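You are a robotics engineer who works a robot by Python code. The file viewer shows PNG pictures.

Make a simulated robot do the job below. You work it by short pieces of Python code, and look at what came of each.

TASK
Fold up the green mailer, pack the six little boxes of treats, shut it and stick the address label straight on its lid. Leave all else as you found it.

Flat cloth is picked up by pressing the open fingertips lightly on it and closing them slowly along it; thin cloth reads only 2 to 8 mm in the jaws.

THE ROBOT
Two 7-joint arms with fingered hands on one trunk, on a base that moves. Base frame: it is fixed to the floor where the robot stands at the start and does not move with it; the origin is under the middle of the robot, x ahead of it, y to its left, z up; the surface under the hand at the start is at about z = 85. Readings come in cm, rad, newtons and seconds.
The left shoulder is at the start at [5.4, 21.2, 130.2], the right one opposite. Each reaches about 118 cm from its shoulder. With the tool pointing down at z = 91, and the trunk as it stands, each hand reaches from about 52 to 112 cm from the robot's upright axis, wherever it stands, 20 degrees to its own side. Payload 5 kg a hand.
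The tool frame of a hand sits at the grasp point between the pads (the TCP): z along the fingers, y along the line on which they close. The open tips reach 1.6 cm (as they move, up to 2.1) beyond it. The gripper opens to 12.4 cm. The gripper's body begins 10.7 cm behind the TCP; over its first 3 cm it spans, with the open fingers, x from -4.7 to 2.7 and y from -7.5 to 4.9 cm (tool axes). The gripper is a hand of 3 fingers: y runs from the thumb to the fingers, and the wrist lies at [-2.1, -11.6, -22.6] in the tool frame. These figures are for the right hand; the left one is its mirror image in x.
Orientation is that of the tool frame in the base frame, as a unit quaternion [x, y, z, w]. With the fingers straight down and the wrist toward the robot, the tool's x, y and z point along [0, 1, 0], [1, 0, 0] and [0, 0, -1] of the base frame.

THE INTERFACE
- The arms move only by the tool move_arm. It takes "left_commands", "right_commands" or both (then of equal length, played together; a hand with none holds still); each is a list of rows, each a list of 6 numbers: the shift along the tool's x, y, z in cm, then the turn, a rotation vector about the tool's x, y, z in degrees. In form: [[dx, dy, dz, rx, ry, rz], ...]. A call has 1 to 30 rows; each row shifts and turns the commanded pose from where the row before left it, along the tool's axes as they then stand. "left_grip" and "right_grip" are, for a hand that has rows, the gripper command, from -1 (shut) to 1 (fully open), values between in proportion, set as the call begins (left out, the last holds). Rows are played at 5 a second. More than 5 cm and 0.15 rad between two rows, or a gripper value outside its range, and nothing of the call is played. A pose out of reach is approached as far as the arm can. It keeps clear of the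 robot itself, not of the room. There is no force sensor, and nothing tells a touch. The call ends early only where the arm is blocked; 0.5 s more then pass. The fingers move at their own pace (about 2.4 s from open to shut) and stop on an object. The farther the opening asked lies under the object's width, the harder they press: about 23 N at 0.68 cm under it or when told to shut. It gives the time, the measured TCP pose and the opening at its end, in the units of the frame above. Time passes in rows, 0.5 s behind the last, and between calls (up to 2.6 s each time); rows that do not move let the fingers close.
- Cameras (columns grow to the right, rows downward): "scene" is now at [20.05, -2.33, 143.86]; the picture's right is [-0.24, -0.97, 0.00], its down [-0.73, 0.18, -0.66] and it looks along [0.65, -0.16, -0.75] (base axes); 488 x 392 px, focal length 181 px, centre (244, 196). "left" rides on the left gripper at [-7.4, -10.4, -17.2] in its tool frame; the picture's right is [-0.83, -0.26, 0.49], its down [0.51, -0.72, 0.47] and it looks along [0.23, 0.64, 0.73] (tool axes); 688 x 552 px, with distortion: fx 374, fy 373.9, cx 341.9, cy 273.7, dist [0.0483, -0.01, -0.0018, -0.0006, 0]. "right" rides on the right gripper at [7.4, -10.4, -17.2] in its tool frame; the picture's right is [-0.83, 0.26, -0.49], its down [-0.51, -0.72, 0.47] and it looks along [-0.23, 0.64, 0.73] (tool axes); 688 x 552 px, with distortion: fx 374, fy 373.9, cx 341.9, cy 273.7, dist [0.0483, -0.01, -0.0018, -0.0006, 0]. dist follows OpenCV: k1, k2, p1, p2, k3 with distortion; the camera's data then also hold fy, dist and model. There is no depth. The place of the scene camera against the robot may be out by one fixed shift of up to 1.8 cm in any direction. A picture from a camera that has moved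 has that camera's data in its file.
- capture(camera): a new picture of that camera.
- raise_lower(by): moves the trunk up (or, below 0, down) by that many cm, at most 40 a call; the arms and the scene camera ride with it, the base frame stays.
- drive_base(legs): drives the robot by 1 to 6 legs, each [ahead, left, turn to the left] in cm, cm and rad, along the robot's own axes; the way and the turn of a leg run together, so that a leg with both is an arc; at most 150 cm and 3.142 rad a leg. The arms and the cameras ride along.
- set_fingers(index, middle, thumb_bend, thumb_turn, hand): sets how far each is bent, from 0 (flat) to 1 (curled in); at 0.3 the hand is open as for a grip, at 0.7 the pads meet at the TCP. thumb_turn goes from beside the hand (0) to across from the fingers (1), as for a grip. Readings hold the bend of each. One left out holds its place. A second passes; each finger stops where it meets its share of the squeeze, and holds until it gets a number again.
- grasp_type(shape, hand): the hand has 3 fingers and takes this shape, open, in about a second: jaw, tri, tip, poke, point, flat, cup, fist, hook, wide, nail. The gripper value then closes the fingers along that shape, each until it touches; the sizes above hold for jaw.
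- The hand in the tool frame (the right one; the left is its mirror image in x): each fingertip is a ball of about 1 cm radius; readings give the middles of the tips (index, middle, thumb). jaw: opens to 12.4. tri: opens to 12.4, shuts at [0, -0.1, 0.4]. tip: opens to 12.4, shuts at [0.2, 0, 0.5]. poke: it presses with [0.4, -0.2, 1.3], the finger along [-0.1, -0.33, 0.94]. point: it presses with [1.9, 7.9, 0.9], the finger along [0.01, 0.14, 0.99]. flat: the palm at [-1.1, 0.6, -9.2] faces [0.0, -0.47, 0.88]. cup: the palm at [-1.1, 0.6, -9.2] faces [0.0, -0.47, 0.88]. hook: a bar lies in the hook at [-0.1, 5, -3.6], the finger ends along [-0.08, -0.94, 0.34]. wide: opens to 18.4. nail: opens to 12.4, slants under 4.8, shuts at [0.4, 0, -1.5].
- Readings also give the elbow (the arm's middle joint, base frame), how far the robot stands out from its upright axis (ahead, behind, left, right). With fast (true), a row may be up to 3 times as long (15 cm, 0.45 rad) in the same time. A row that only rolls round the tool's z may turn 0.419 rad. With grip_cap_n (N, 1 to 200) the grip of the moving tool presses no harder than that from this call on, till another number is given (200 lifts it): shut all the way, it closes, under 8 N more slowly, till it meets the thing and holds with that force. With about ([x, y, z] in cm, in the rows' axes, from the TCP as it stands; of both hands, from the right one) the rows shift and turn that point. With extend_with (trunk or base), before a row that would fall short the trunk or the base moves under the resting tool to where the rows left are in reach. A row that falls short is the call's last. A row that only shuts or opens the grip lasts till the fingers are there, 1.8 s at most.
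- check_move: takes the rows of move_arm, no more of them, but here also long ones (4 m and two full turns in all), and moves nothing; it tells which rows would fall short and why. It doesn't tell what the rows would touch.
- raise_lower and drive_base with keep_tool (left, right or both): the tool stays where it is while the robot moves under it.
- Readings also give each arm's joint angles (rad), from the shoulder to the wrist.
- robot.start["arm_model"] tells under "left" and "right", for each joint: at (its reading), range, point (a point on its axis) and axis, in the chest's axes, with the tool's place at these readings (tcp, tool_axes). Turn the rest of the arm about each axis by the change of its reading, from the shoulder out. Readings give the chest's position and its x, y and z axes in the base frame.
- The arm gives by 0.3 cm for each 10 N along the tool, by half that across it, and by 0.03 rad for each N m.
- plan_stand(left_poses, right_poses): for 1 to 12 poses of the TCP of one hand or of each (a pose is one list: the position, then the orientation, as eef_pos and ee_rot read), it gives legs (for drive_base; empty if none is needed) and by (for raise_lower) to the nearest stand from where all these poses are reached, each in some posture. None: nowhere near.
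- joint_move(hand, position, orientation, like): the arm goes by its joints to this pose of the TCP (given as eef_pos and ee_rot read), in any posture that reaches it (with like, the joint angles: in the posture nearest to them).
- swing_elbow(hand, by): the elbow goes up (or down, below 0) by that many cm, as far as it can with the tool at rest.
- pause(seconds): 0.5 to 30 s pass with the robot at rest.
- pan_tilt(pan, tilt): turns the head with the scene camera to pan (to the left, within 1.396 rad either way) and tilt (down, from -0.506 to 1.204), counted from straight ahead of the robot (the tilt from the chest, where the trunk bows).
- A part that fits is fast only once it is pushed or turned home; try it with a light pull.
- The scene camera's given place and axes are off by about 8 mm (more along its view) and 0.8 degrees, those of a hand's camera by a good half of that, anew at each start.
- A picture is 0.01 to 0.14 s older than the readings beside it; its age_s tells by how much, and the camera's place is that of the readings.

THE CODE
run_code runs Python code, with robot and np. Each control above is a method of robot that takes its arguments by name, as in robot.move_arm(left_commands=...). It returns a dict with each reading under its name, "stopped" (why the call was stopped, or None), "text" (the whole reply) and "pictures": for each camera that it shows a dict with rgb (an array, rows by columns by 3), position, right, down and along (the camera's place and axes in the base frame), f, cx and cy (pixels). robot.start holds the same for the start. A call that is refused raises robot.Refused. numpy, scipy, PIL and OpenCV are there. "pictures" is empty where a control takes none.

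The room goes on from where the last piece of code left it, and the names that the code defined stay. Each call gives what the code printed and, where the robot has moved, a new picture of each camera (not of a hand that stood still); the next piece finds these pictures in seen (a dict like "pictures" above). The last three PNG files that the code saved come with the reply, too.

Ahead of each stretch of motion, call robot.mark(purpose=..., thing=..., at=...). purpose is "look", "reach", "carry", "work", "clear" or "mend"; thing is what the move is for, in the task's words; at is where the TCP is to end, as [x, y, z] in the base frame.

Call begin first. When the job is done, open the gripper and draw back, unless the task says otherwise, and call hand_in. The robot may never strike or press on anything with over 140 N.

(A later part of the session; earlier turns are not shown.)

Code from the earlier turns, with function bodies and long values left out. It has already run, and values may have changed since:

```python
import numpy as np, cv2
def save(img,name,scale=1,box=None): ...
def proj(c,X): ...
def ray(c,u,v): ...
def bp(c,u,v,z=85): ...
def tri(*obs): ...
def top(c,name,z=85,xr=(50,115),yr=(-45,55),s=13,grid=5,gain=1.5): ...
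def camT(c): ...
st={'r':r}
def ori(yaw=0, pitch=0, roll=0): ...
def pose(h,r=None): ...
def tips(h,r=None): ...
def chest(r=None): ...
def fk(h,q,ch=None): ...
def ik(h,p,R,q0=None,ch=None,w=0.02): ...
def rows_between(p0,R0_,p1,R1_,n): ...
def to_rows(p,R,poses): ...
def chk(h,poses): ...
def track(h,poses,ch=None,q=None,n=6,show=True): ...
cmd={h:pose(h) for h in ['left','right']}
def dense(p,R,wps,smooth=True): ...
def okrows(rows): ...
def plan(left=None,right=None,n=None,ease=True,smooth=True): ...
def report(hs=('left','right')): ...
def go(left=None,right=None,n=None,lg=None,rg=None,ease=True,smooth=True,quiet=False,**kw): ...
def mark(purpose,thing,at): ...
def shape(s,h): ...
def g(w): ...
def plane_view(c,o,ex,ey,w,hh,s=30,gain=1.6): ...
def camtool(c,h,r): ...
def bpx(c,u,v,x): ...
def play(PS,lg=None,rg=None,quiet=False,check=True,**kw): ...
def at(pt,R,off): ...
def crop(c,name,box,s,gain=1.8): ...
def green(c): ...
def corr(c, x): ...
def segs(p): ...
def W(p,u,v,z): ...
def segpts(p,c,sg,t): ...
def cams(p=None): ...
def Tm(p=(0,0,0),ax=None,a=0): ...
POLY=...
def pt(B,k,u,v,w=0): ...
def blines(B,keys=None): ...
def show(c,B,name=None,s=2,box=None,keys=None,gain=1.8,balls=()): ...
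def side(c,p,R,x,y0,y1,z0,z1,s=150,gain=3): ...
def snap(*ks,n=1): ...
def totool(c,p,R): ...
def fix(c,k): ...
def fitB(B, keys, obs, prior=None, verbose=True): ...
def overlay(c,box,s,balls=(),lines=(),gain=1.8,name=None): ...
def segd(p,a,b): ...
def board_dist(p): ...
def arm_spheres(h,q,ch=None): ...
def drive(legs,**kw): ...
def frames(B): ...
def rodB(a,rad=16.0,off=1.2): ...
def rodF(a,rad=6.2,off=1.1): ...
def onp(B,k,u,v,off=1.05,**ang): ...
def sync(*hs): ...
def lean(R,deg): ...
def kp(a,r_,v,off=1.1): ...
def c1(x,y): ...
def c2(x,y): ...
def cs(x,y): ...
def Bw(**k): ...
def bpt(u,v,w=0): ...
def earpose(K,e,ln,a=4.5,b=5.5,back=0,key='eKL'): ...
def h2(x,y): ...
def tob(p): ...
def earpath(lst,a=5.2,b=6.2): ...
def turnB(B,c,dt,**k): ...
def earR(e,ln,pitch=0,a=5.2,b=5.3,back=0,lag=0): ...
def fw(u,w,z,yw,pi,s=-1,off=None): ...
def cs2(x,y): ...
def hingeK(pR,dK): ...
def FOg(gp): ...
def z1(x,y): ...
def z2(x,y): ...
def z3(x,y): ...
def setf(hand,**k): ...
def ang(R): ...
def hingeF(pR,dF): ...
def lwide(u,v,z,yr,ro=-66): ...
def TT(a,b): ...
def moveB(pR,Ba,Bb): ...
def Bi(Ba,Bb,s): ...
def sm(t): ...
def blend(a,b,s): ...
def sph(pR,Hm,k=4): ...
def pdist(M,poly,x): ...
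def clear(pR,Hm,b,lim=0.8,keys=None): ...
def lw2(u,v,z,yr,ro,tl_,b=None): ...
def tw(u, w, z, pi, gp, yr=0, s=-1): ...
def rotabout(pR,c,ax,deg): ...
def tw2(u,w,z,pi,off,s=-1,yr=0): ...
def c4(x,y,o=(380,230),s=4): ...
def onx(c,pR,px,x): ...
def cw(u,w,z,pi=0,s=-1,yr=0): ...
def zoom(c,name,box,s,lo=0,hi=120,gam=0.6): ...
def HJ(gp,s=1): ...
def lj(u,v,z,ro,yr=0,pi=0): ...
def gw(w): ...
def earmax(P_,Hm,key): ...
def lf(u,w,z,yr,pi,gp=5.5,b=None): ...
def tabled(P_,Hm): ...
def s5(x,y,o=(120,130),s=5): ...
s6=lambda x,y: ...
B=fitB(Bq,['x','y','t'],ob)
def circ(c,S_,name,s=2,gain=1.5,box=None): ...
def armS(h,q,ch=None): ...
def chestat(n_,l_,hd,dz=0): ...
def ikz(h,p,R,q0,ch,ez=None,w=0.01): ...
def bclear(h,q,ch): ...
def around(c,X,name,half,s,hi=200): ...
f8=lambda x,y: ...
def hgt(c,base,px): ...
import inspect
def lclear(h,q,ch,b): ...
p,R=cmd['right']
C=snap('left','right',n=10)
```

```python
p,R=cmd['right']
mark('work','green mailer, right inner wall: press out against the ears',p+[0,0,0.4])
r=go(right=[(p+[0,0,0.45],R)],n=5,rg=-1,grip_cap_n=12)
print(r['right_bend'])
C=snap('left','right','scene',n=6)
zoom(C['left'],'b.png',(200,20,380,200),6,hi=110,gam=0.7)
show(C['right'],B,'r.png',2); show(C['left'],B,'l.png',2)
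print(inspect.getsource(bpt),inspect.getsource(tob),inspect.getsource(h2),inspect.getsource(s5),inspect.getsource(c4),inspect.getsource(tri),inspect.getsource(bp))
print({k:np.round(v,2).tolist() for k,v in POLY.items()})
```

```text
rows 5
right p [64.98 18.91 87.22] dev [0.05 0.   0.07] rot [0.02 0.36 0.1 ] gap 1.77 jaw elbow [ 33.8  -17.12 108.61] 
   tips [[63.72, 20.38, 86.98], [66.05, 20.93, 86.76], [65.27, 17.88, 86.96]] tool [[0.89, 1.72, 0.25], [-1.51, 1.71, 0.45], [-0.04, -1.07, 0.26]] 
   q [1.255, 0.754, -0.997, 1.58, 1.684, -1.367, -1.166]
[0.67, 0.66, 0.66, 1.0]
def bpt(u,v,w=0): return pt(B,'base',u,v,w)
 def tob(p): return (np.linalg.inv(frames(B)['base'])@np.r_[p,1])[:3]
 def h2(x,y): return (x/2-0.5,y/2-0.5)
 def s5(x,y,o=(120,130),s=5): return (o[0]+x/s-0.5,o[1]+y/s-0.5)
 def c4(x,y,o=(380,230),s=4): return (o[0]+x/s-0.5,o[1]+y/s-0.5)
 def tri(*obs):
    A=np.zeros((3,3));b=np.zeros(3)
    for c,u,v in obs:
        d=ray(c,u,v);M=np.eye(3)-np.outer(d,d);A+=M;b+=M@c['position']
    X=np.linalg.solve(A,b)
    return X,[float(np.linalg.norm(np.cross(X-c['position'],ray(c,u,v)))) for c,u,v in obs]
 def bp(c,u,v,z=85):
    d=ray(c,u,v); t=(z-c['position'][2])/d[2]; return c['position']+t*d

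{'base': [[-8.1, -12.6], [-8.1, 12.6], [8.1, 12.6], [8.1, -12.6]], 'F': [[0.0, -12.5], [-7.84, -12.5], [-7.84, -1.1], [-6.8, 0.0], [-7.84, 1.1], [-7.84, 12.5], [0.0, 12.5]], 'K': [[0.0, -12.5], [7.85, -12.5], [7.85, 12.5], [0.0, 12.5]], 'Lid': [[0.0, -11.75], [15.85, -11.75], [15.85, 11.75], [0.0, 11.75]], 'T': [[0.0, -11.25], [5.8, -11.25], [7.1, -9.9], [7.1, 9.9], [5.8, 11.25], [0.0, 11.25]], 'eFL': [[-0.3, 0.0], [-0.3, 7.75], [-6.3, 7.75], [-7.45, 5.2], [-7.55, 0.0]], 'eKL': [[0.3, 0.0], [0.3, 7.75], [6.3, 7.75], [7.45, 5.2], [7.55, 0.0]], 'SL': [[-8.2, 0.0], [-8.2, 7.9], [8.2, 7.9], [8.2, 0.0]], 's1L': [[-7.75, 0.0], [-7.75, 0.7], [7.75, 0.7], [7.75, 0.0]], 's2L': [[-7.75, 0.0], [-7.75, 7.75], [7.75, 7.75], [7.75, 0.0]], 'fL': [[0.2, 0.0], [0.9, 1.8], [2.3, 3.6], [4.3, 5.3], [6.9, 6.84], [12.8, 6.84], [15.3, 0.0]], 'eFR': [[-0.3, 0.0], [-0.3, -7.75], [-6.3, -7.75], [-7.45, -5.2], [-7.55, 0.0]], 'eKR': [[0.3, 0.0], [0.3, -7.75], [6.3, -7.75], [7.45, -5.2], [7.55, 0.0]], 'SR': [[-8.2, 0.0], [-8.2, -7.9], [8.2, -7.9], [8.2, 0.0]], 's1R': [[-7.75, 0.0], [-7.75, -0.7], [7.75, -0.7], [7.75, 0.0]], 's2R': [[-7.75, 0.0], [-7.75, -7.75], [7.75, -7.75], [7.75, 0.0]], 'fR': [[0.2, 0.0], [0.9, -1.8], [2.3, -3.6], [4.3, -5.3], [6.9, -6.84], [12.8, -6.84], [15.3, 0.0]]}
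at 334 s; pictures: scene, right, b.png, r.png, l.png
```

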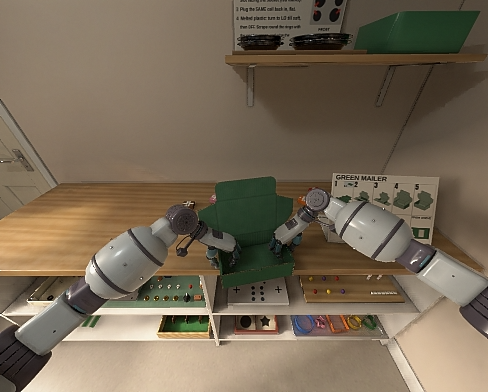

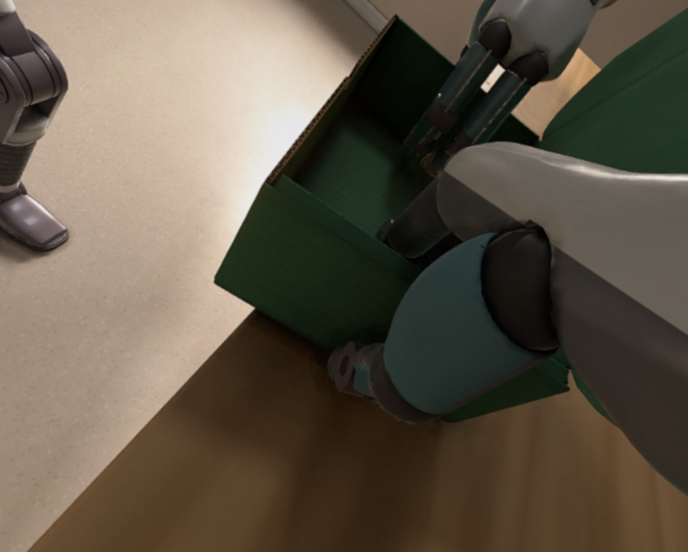

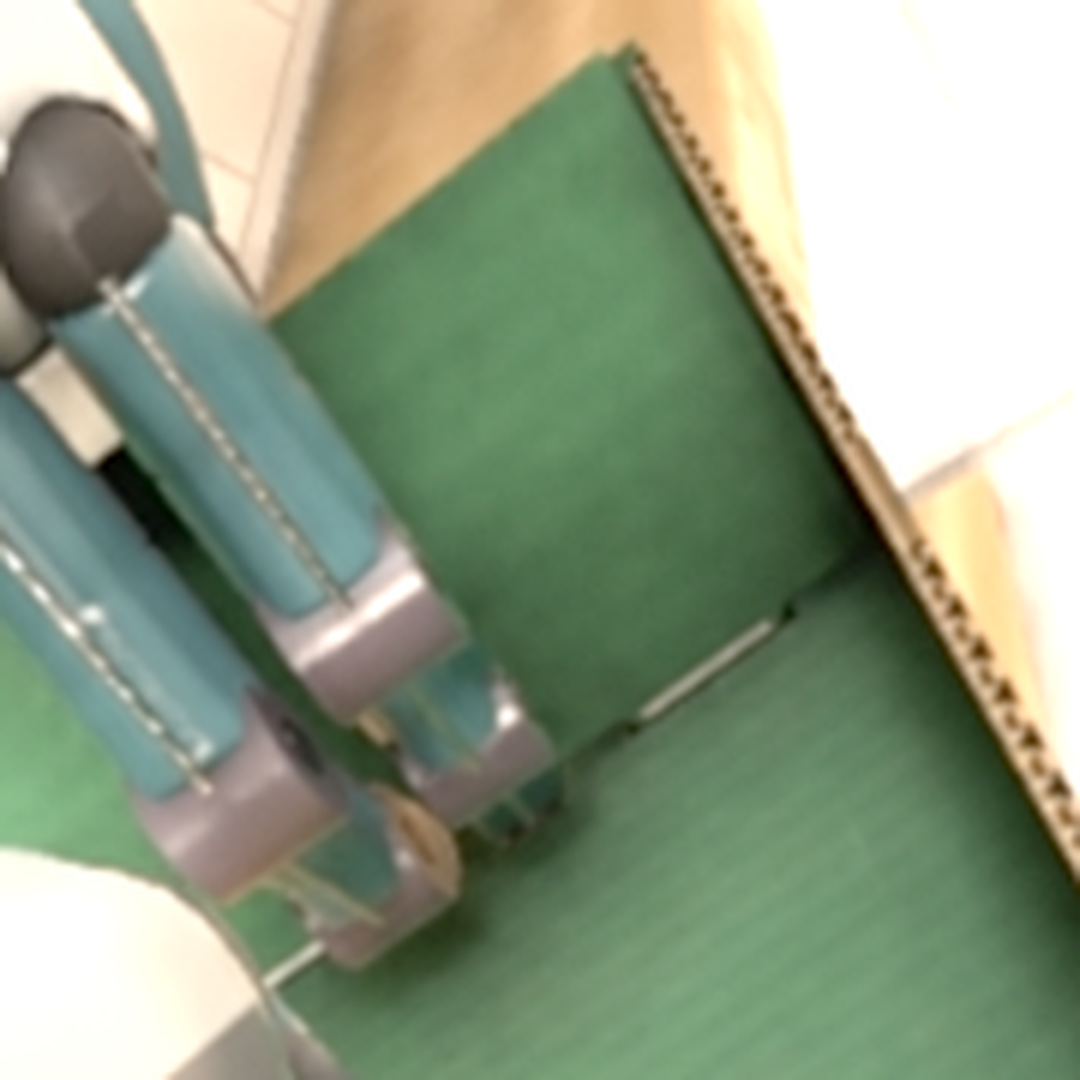

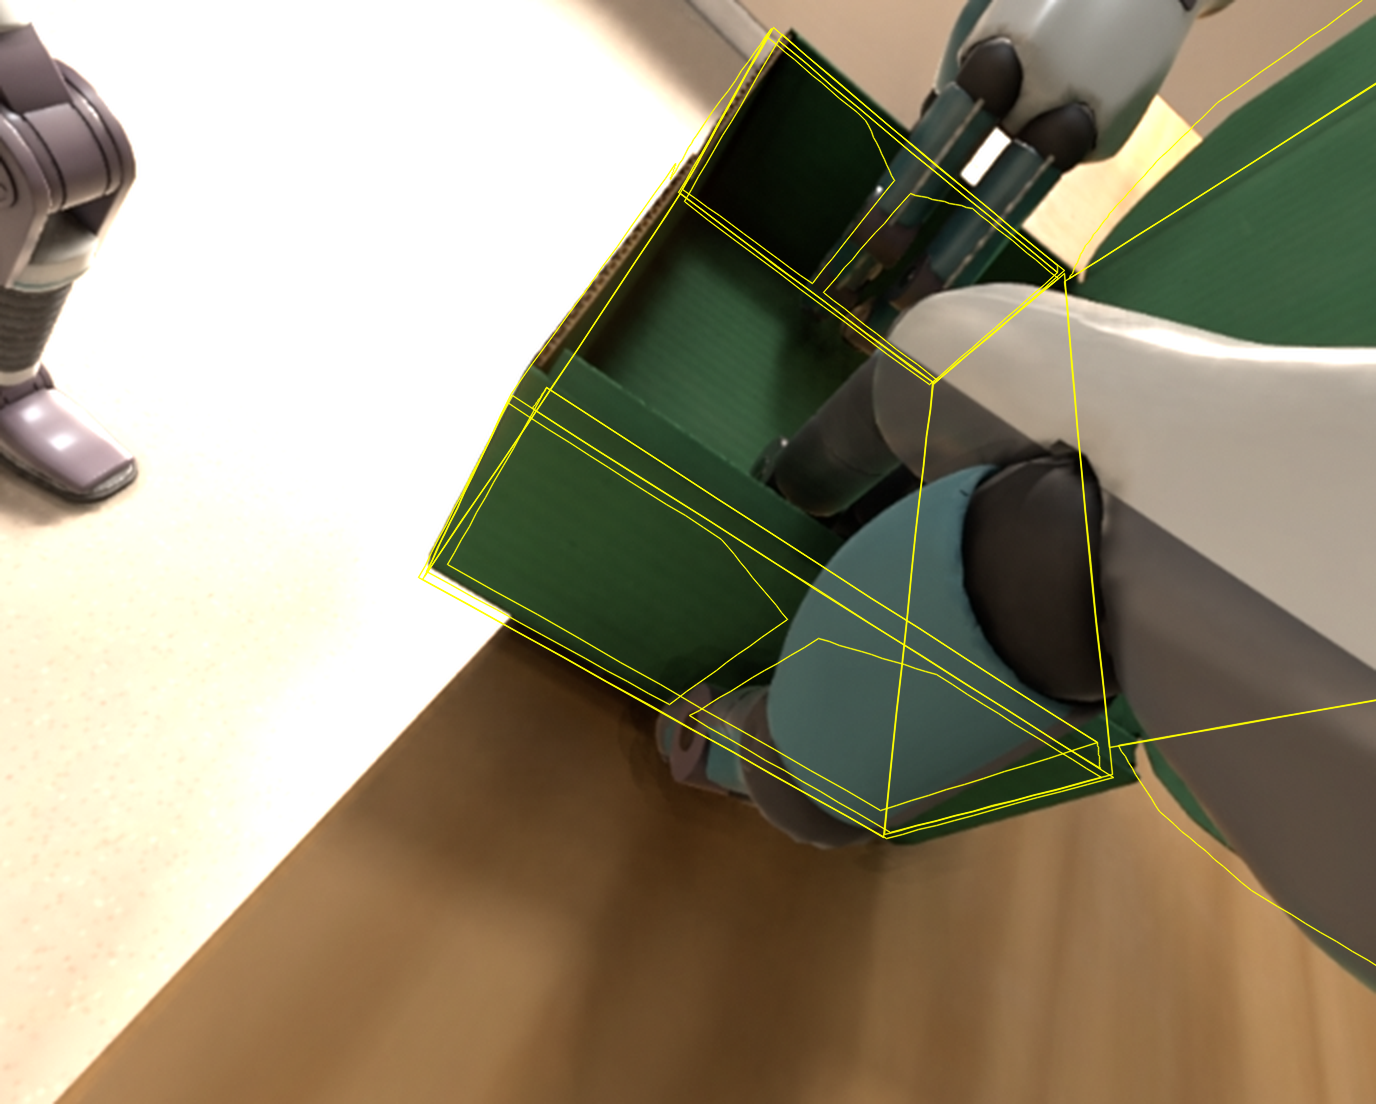

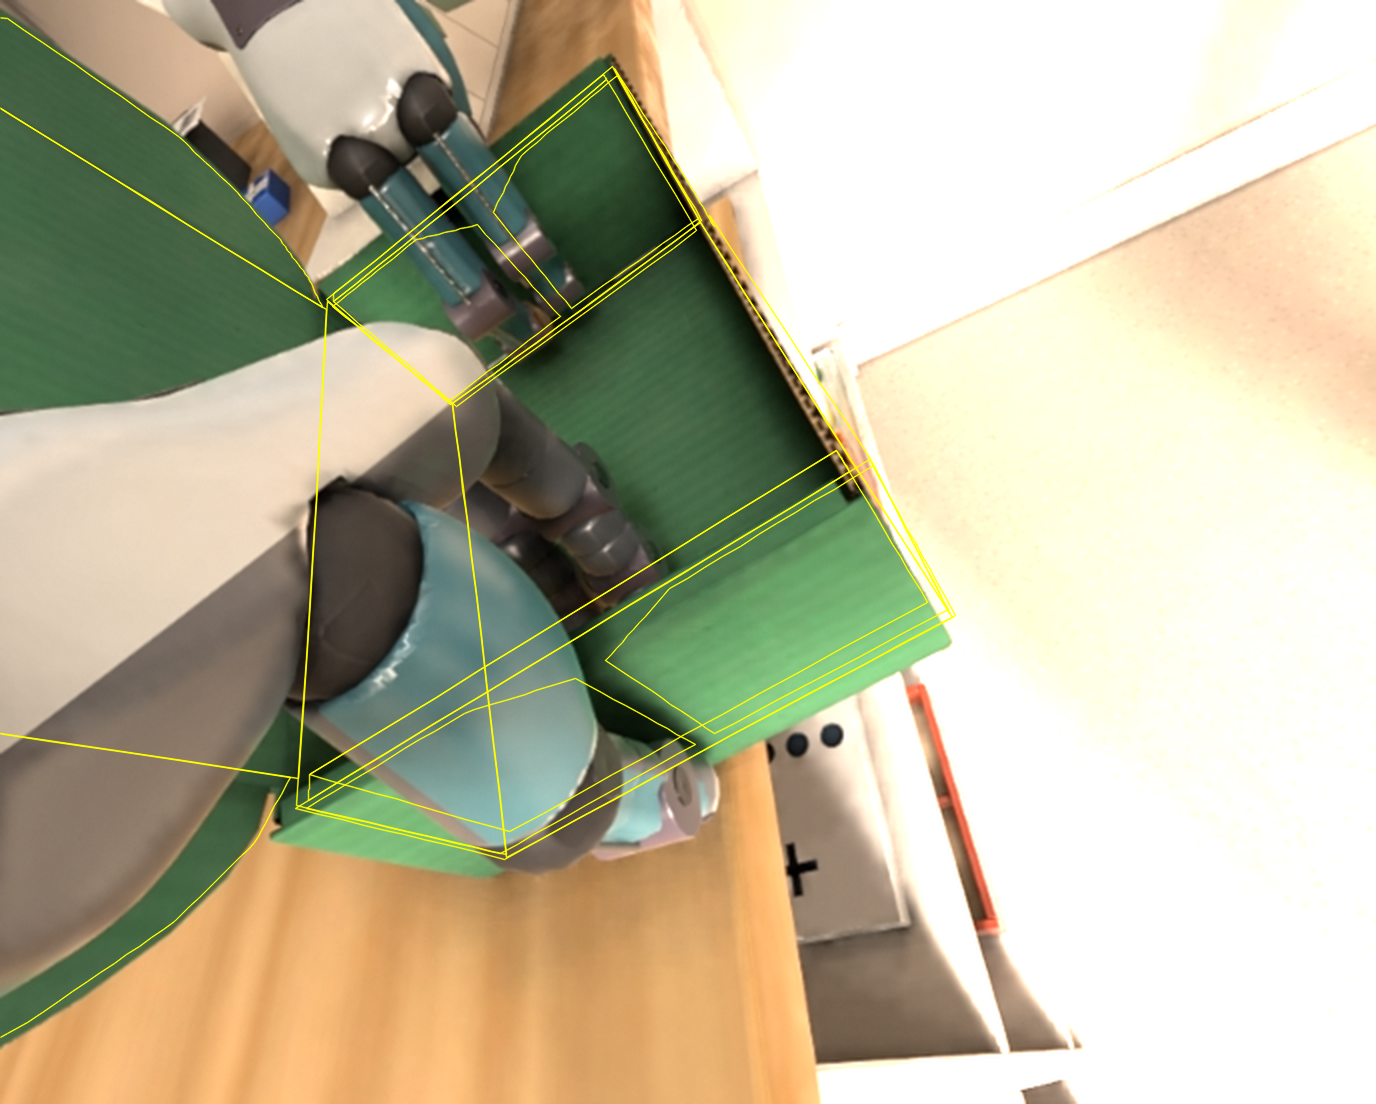

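```python
L_,R_=C['left'],C['right']
obs=[(R_,'SR',-8.2,-7.9,*h2(529,368)),(R_,'SR',-8.2,0,*h2(429,565)),(R_,'s1R',-7.75,-0.7,*h2(566,348)),(R_,'SR',8.2,-7.9,*h2(1137,780)),(R_,'SL',-8.2,7.9,*h2(793,30)),
(L_,'SL',-8.2,0,*h2(950,643)),(L_,'SL',-8.2,7.9,*h2(862,492)),(L_,'SL',8.2,7.9,*h2(272,838)),(L_,'SR',-8.2,-7.9,*h2(612,55))]
b=fitB(B,['x','y','t','z','roll'],obs)
print(tri((R_,*h2(566,348)),(L_,*s5(603,52,(200,20),6))), tri((R_,*h2(529,368)),(L_,*s5(632,42,(200,20),6))))
B=b; print([tob(x) for x in tips('right')],[tob(x) for x in tips('left')])
print(pt(B,'s1R',-7.75,-0.7,0),pt(B,'SR',-8.2,-7.9,0))
Rp=ori(B['t']-10,35,0); tipo=np.array([-0.4,0.13,0.36])
S_=pt(B,'s1R',-4.6,-0.5,0)
pre=at(S_+[0,0,3.5],Rp,tipo); p,R=cmd['left']
wp=[(p+[-0.2,0.8,3],R),(p+[-0.5,0.5,9.5],ori(-72,3,0)),(np.array([58,31,99.0]),ori(-35,20,0)),pre]
print(S_,pre[0]); track('left',wp)
PS=plan(left=wp); print(len(PS['left']),robot.check_move(left_commands=to_rows(*cmd['left'],PS['left']))['text'])
for q in PS['left']: print(q[0],ang(q[1]),clear(q,HJ(3.3,-1),B,1.0))
```

```text
{'x': 62.53, 'y': 31.27, 't': 10.96, 'z': 85.48, 'roll': -0.88} res [ 1.5 -3.8  1.2 -5.1 -0.   3.5 -3.4 -8.9 -2.3  0.  -2.1 -2.6 -2.7  0.1  1.5 -5.7 -1.3  2.5]
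(array([57.08, 17.93, 93.97]), [0.09104878788947113, 0.09104878788948588]) (array([56.84, 17.2 , 93.61]), [0.1027672527545278, 0.10276725275450768])
[array([ -0.9 , -10.94,   1.33]), array([  1.5 , -10.85,   1.12]), array([  0.14, -13.69,   1.27])] [array([-0.81,  8.6 ,  1.88]), array([1.63, 8.66, 1.72]), array([ 0.05, 14.03,  2.08])]
[57.16 18.24 93.56] [56.85 17.46 93.57]
[60.29 18.64 93.57] [59.97 19.03 97.29]
left [60.13 43.06 90.43] err 0.00 q [ 1.02  0.66 -0.73  1.89  1.29 -1.34 -0.55] elbow [ 28.27  83.42 100.94] wrist [ 59.9   54.83 112.98]
left [59.83 42.76 96.93] err 0.00 q [ 1.04  0.68 -0.67  1.98  1.28 -1.35 -0.38] elbow [ 28.66  84.36 102.21] wrist [ 57.92  55.54 118.84]
left [58. 31. 99.] err 0.00 q [ 0.8   0.43 -0.65  2.27  0.4  -1.3   0.36] elbow [23.63 73.89 91.35] wrist [ 44.    43.41 116.23]
left [59.97 19.03 97.29] err 0.00 q [ 0.67  0.01 -0.93  2.06 -0.72 -1.41  0.8 ] elbow [18.94 53.21 85.32] wrist [ 37.52  20.79 109.12]
14 every row is in reach
left fingertips at the last pose, as now bent (base frame): [[65.0, -1.6, 98.6], [65.7, 0.8, 98.6], [60.9, 0.5, 95.6]]
[60.15 43.04 90.05] [-78.5  -0.    0. ] {'SL:t0.00': 0.91}
[59.99 42.98 93.9 ] [-75.6   1.3   0. ] {'SL:t0.00': 0.84, 's1L:t0.00': 0.84}
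[59.82 42.74 96.97] [-71.7   3.1   0. ] {}
[59.5  41.82 97.67] [-65.2   6.1   0.8] {}
[59.06 39.85 98.25] [-58.1   9.3   1.3] {}
[58.58 37.12 98.66] [-50.8  12.8   1.4] {}
[58.18 34.09 98.91] [-43.3  16.2   1. ] {}
[58.   31.28 99.  ] [-35.8  19.6   0.1] {}
[58.07 28.87 98.95] [-28.5  22.7   0.7] {}
[58.3  26.53 98.76] [-21.3  25.7   1.1] {}
[58.65 24.32 98.46] [-14.6  28.5   1.2] {}
[59.08 22.29 98.09] [-8.6 31.   0.9] {}
[59.54 20.51 97.68] [-3.3 33.2  0.5] {}
[59.97 19.03 97.29] [ 1. 35. -0.] {'s1R:t0.00': 0.8, 's2R:t0.00': 0.8}
at 334 s; pictures: scene
```

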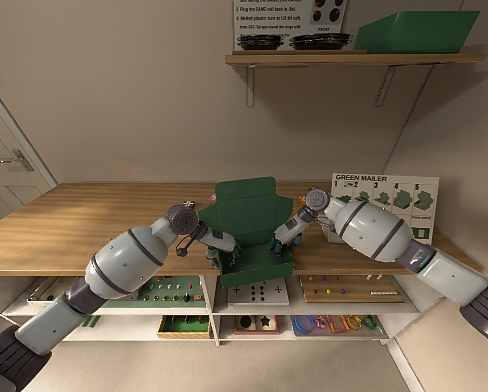

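```python
Rp=ori(B['t']-22,33,0)
S_=np.array([57.08,17.93,93.6])+3.2*np.array([np.cos(np.radians(B['t'])),np.sin(np.radians(B['t'])),0])
pre=at(S_+[0,0,3.0],Rp,tipo); p,R=cmd['left']
mark('reach','green mailer, top of the right inner wall',pre[0])
go(left=[(p+[-0.2,0.8,3],R),(p+[-0.5,0.5,9.5],ori(-72,3,0)),(np.array([58.6,37,99.0]),ori(-55,12,0))])
shape('poke','left')
go(left=[pre],right=[(cmd['right'][0]+[0,0,-0.45],cmd['right'][1])])
C=snap('left','right','scene',n=6)
show(C['right'],B,'r.png',2); show(C['left'],B,'l.png',2)
```

```text
rows 6
left p [58.58 37.05 99.23] dev [-0.02  0.05  0.23] rot [ 0.09 -0.11 -0.03] gap 3.3 wide elbow [26.91 82.27 98.54] 
   tips [[59.34, 34.4, 99.34], [61.35, 35.8, 99.18], [57.09, 39.18, 98.38]] tool [[-0.89, 2.57, 0.43], [1.56, 2.54, 0.59], [0.0, -2.72, 0.29]] 
   q [0.948, 0.632, -0.637, 2.155, 0.972, -1.236, 0.016]
rows 7
left p [60.   18.92 97.03] dev [-0.   -0.07  0.2 ] rot [0.16 0.21 0.09] gap 0.0 poke elbow [22.1  59.07 86.44] 
   tips [[60.28, 18.43, 96.86], [56.86, 20.81, 101.61], [56.81, 18.61, 100.95]] tool [[-0.43, 0.22, 0.34], [1.27, -0.42, -5.71], [-0.9, -0.46, -4.96]] 
   q [0.737, 0.127, -0.929, 2.119, -0.45, -1.335, 0.75]
right p [65.04 18.91 86.95] dev [ 0.1  -0.    0.25] rot [-0.06  0.22  0.33] gap 1.27 jaw elbow [ 33.19 -17.16 108.25] 
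   tips [[63.88, 20.18, 86.61], [66.19, 20.63, 86.64], [65.3, 17.86, 86.79]] tool [[0.82, 1.51, 0.34], [-1.53, 1.4, 0.3], [-0.01, -1.08, 0.16]] 
   q [1.253, 0.754, -0.997, 1.578, 1.682, -1.365, -1.171]
at 340 s; pictures: scene, right, left, r.png, l.png
```

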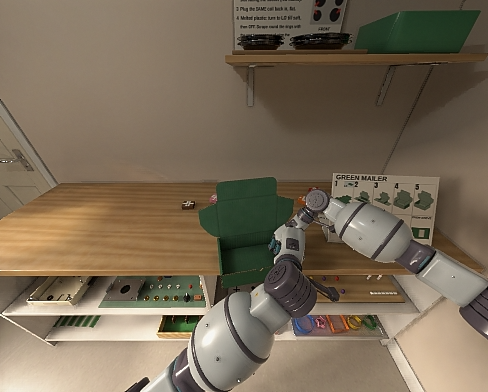

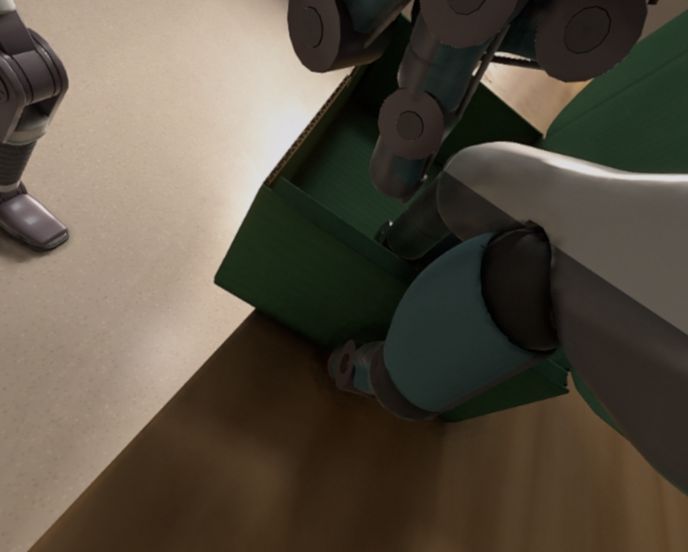

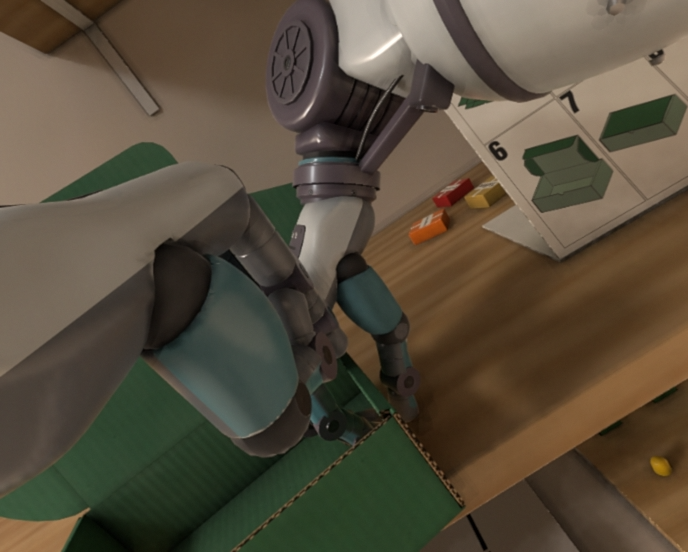

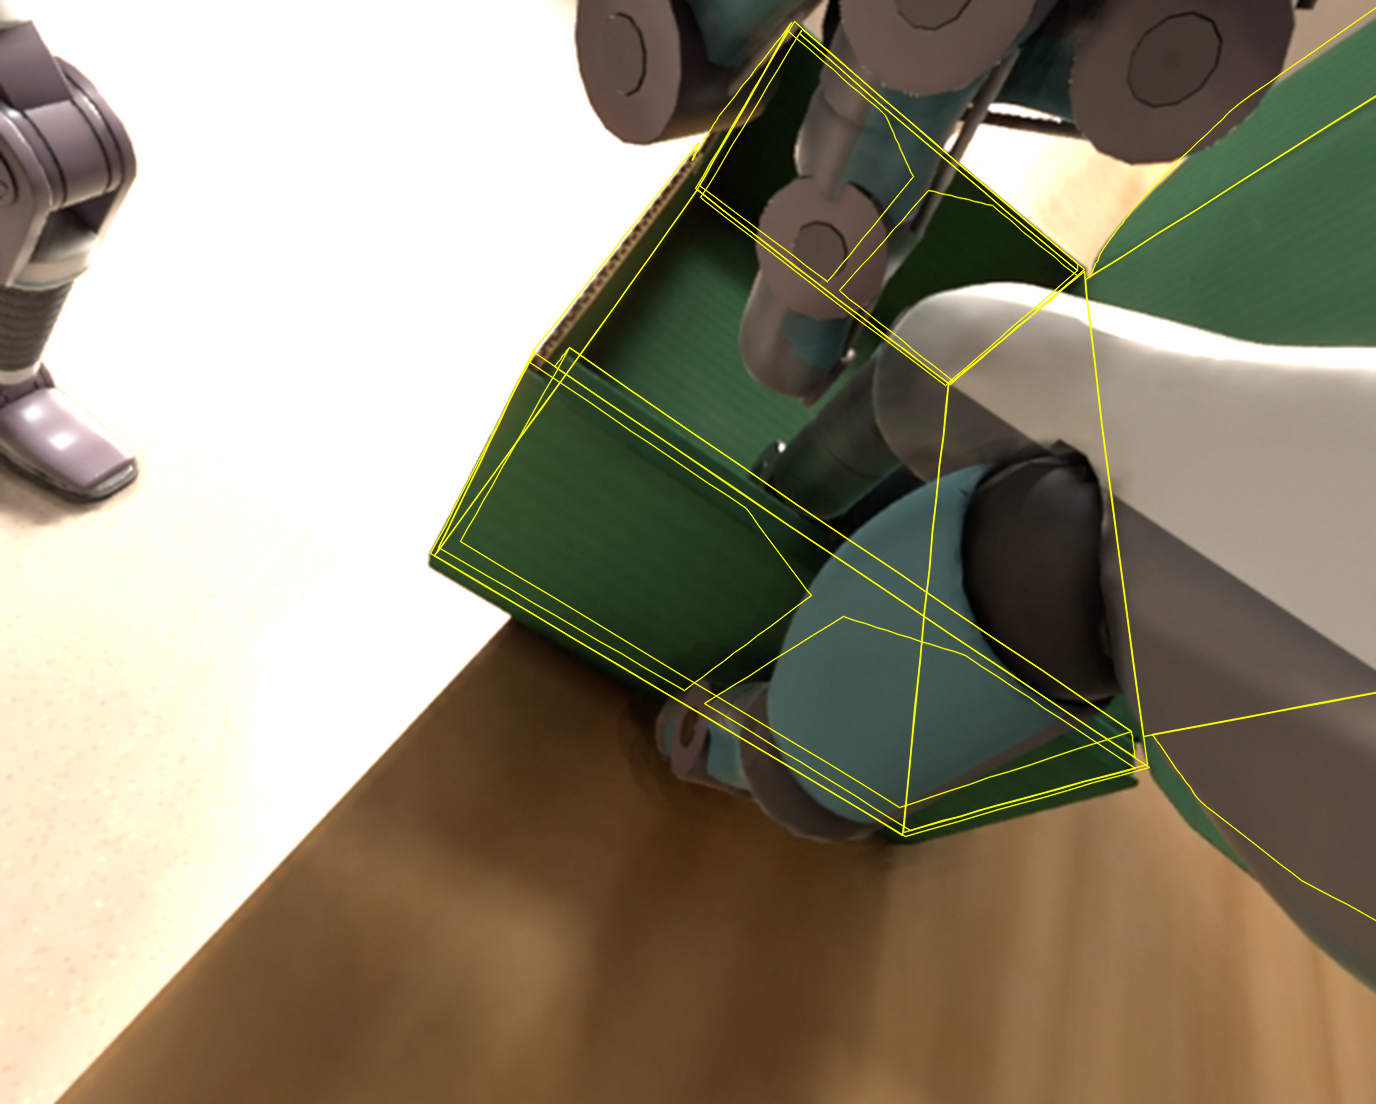

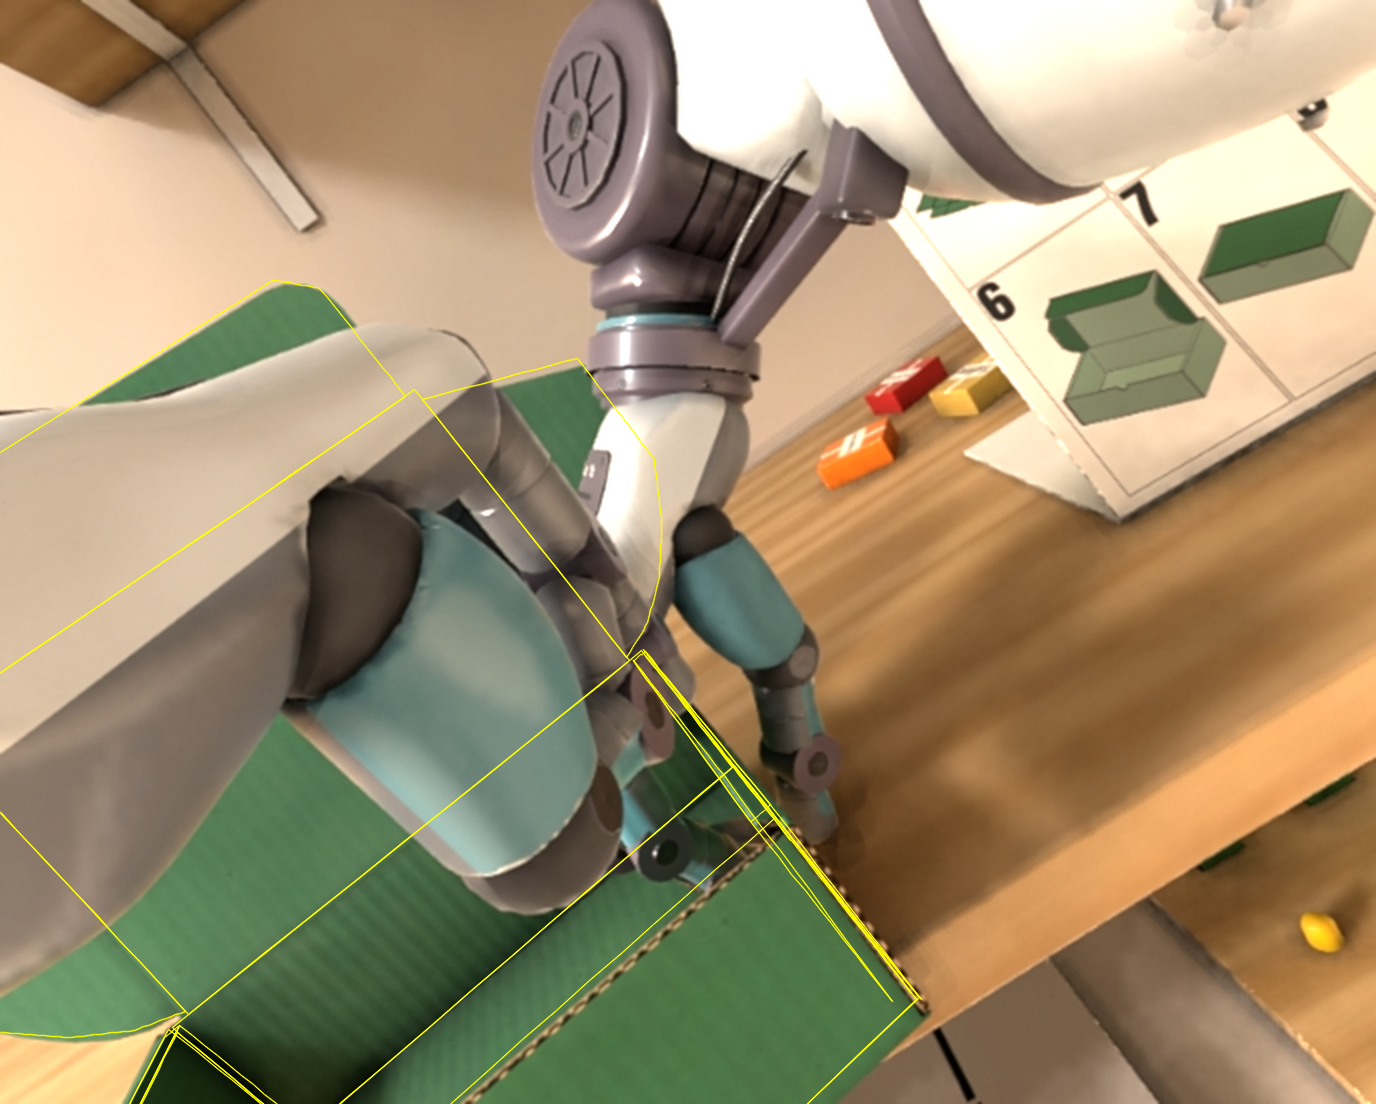

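```python
zoom(C['left'],'a.png',(310,320,430,440),9,hi=130,gam=0.6)
zoom(C['right'],'b.png',(240,130,440,300),6,hi=110,gam=0.6)
print(proj(C['left'],tips('left')[0]),proj(C['right'],tips('left')[0]),C['left']['position'])
```

```text
[332.86 342.92] [394.55 167.77] [ 39.58  14.59 105.99]
at 340 s; pictures: a.png, b.png
```

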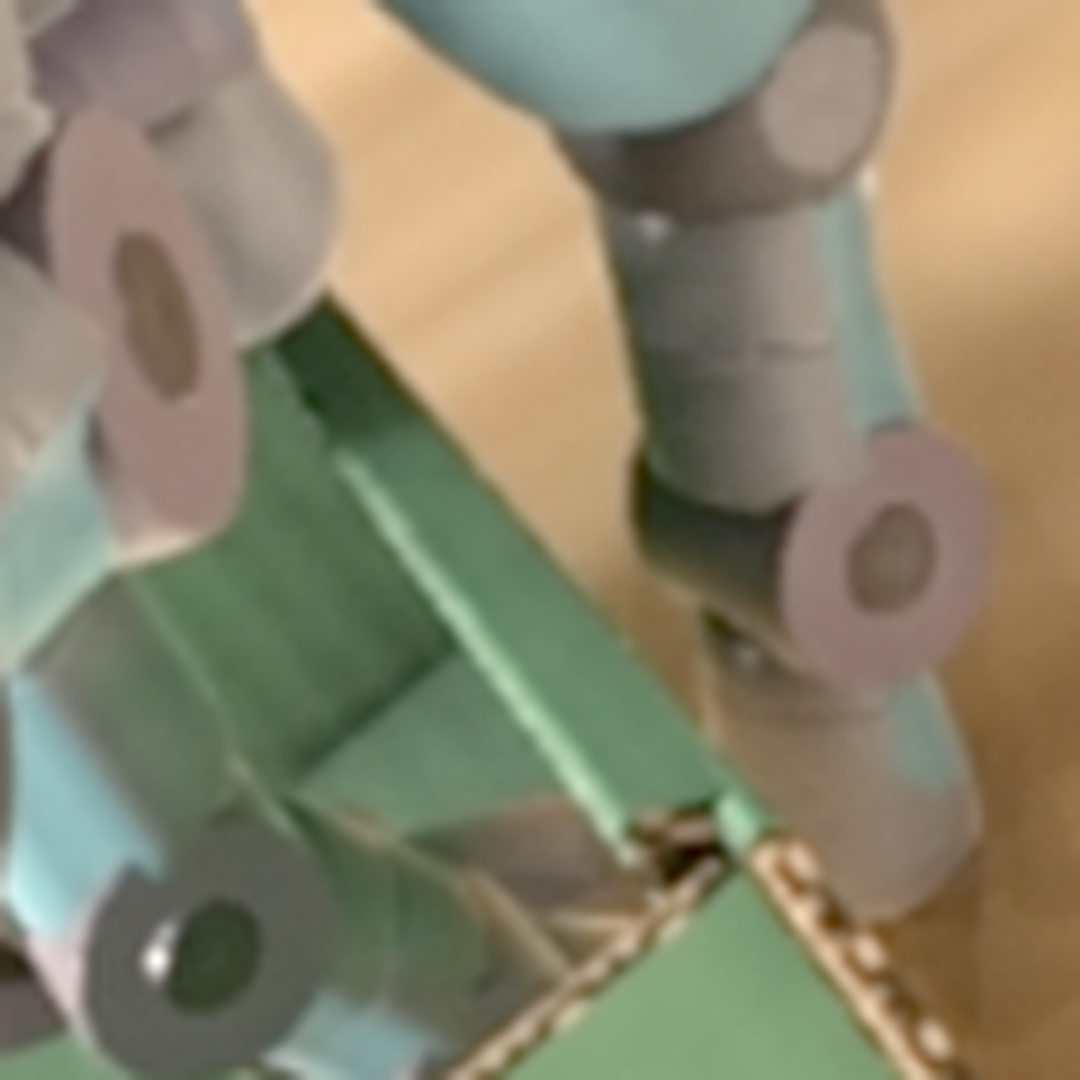

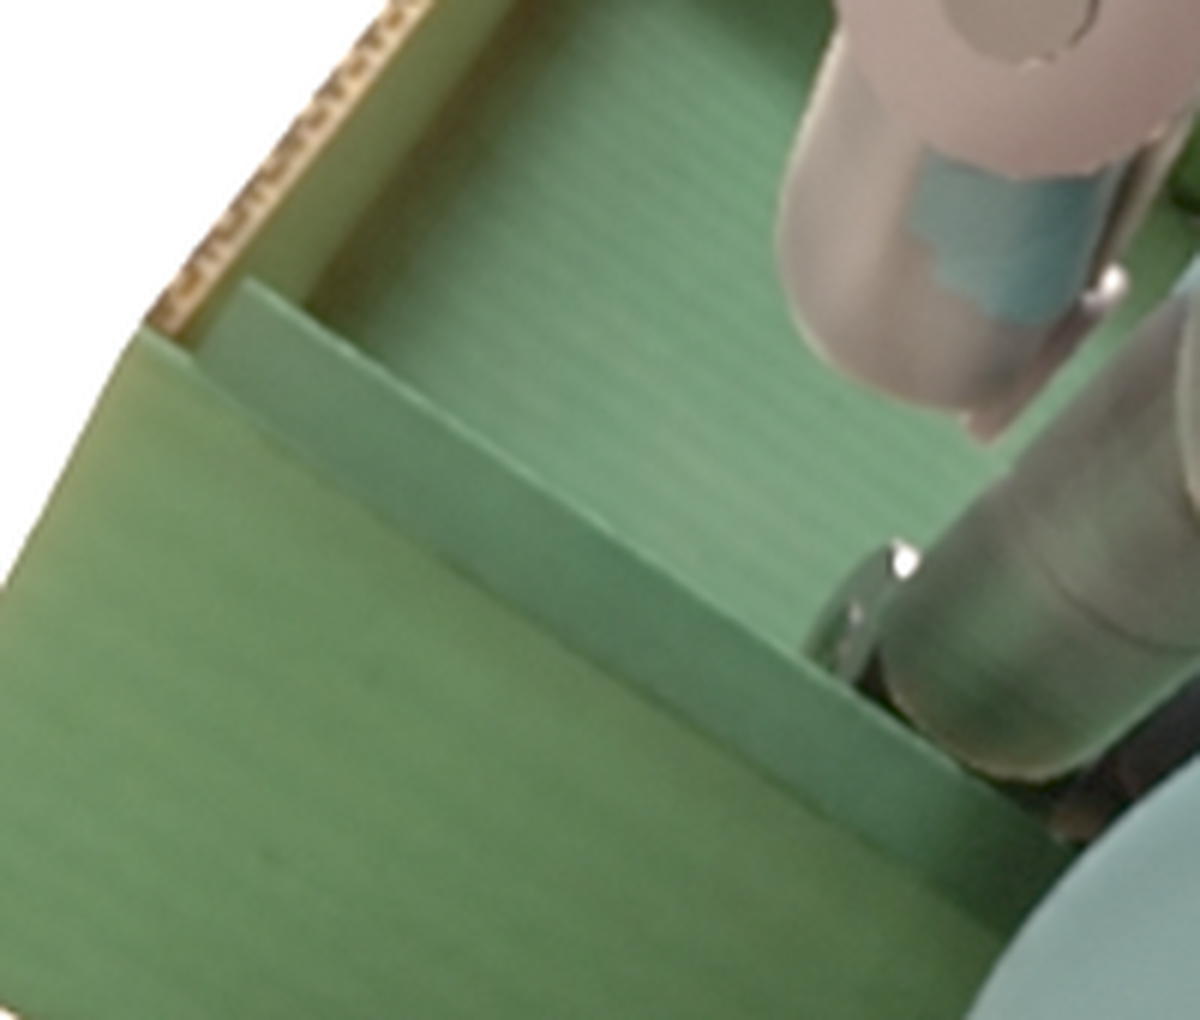

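```python
L_,R_=C['left'],C['right']
a=tri((L_,*s5(628,845,(310,320),9)),(R_,*s5(246,280,(240,130),6))); print(a)
b_=tri((L_,*s5(762,830,(310,320),9)),(R_,*s5(143,326,(240,130),6))); print(b_)
z=a[0][2]
for px in [(340,455),(480,650)]: print('in',bp(L_,*s5(*px,(310,320),9),z))
for px in [(325,292),(560,560)]: print('out',bp(L_,*s5(*px,(310,320),9),b_[0][2]))
for px in [(600,520),(900,730)]: print('inR',bp(R_,*s5(*px,(240,130),6),z))
print(tips('left')[0], bp(L_,*s5(215,215,(310,320),9),96.86), tri((L_,*s5(215,220,(310,320),9)),(R_,*s5(940,255,(240,130),6))))
```

```text
(array([57.09, 18.15, 93.34]), [0.03959525703017005, 0.03959525703017607])
(array([56.86, 17.42, 93.1 ]), [0.05565431407350737, 0.055654314073505344])
in [63.02 19.28 93.34]
in [59.68 18.65 93.34]
out [66.01 19.12 93.1 ]
out [60.45 17.97 93.1 ]
inR [59.86 18.77 93.34]
inR [62.42 19.22 93.34]
[60.28 18.43 96.86] [60.18 18.4  96.86] (array([60.41, 18.47, 96.74]), [0.015340364047875239, 0.015340364047875348])
at 340 s; pictures: none, as the robot has not moved
```

```python
p,R=cmd['left']
mark('work','green mailer, top of the right inner wall: press down',p+[0,0.28,-3.5])
PS={'left':[(p+np.array(d),R) for d in ([0,0.2,-1.2],[0,0.28,-2.2],[0,0.28,-2.7],[0,0.28,-3.1],[0,0.28,-3.5])]}
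play(PS); report(['right'])
C=snap('left','right',n=6)
zoom(C['left'],'a.png',(290,290,430,430),8,hi=130,gam=0.6)
zoom(C['right'],'b.png',(200,130,440,380),5,hi=110,gam=0.6)
```

```text
rows 5
left p [59.83 19.26 94.26] dev [-0.17 -0.01  0.93] rot [-0.36 -0.26 -0.08] gap 0.0 poke elbow [20.52 60.3  85.78] 
   tips [[60.23, 18.73, 93.98], [56.65, 21.2, 98.79], [56.61, 19.0, 98.16]] tool [[-0.44, 0.26, 0.51], [1.27, -0.42, -5.71], [-0.9, -0.46, -4.96]] 
   q [0.703, 0.155, -0.937, 2.093, -0.48, -1.271, 0.794]
right p [64.99 18.89 86.97] dev [ 0.06 -0.03  0.27] rot [-0.14  0.08  0.33] gap 1.06 jaw elbow [ 33.59 -17.23 108.65] 
   tips [[63.84, 20.16, 86.63], [66.15, 20.61, 86.66], [65.29, 17.81, 86.66]] tool [[0.82, 1.51, 0.34], [-1.53, 1.4, 0.3], [-0.04, -1.12, 0.31]] 
   q [1.253, 0.752, -0.997, 1.576, 1.682, -1.365, -1.171]
at 341 s; pictures: scene, left, a.png, b.png
```

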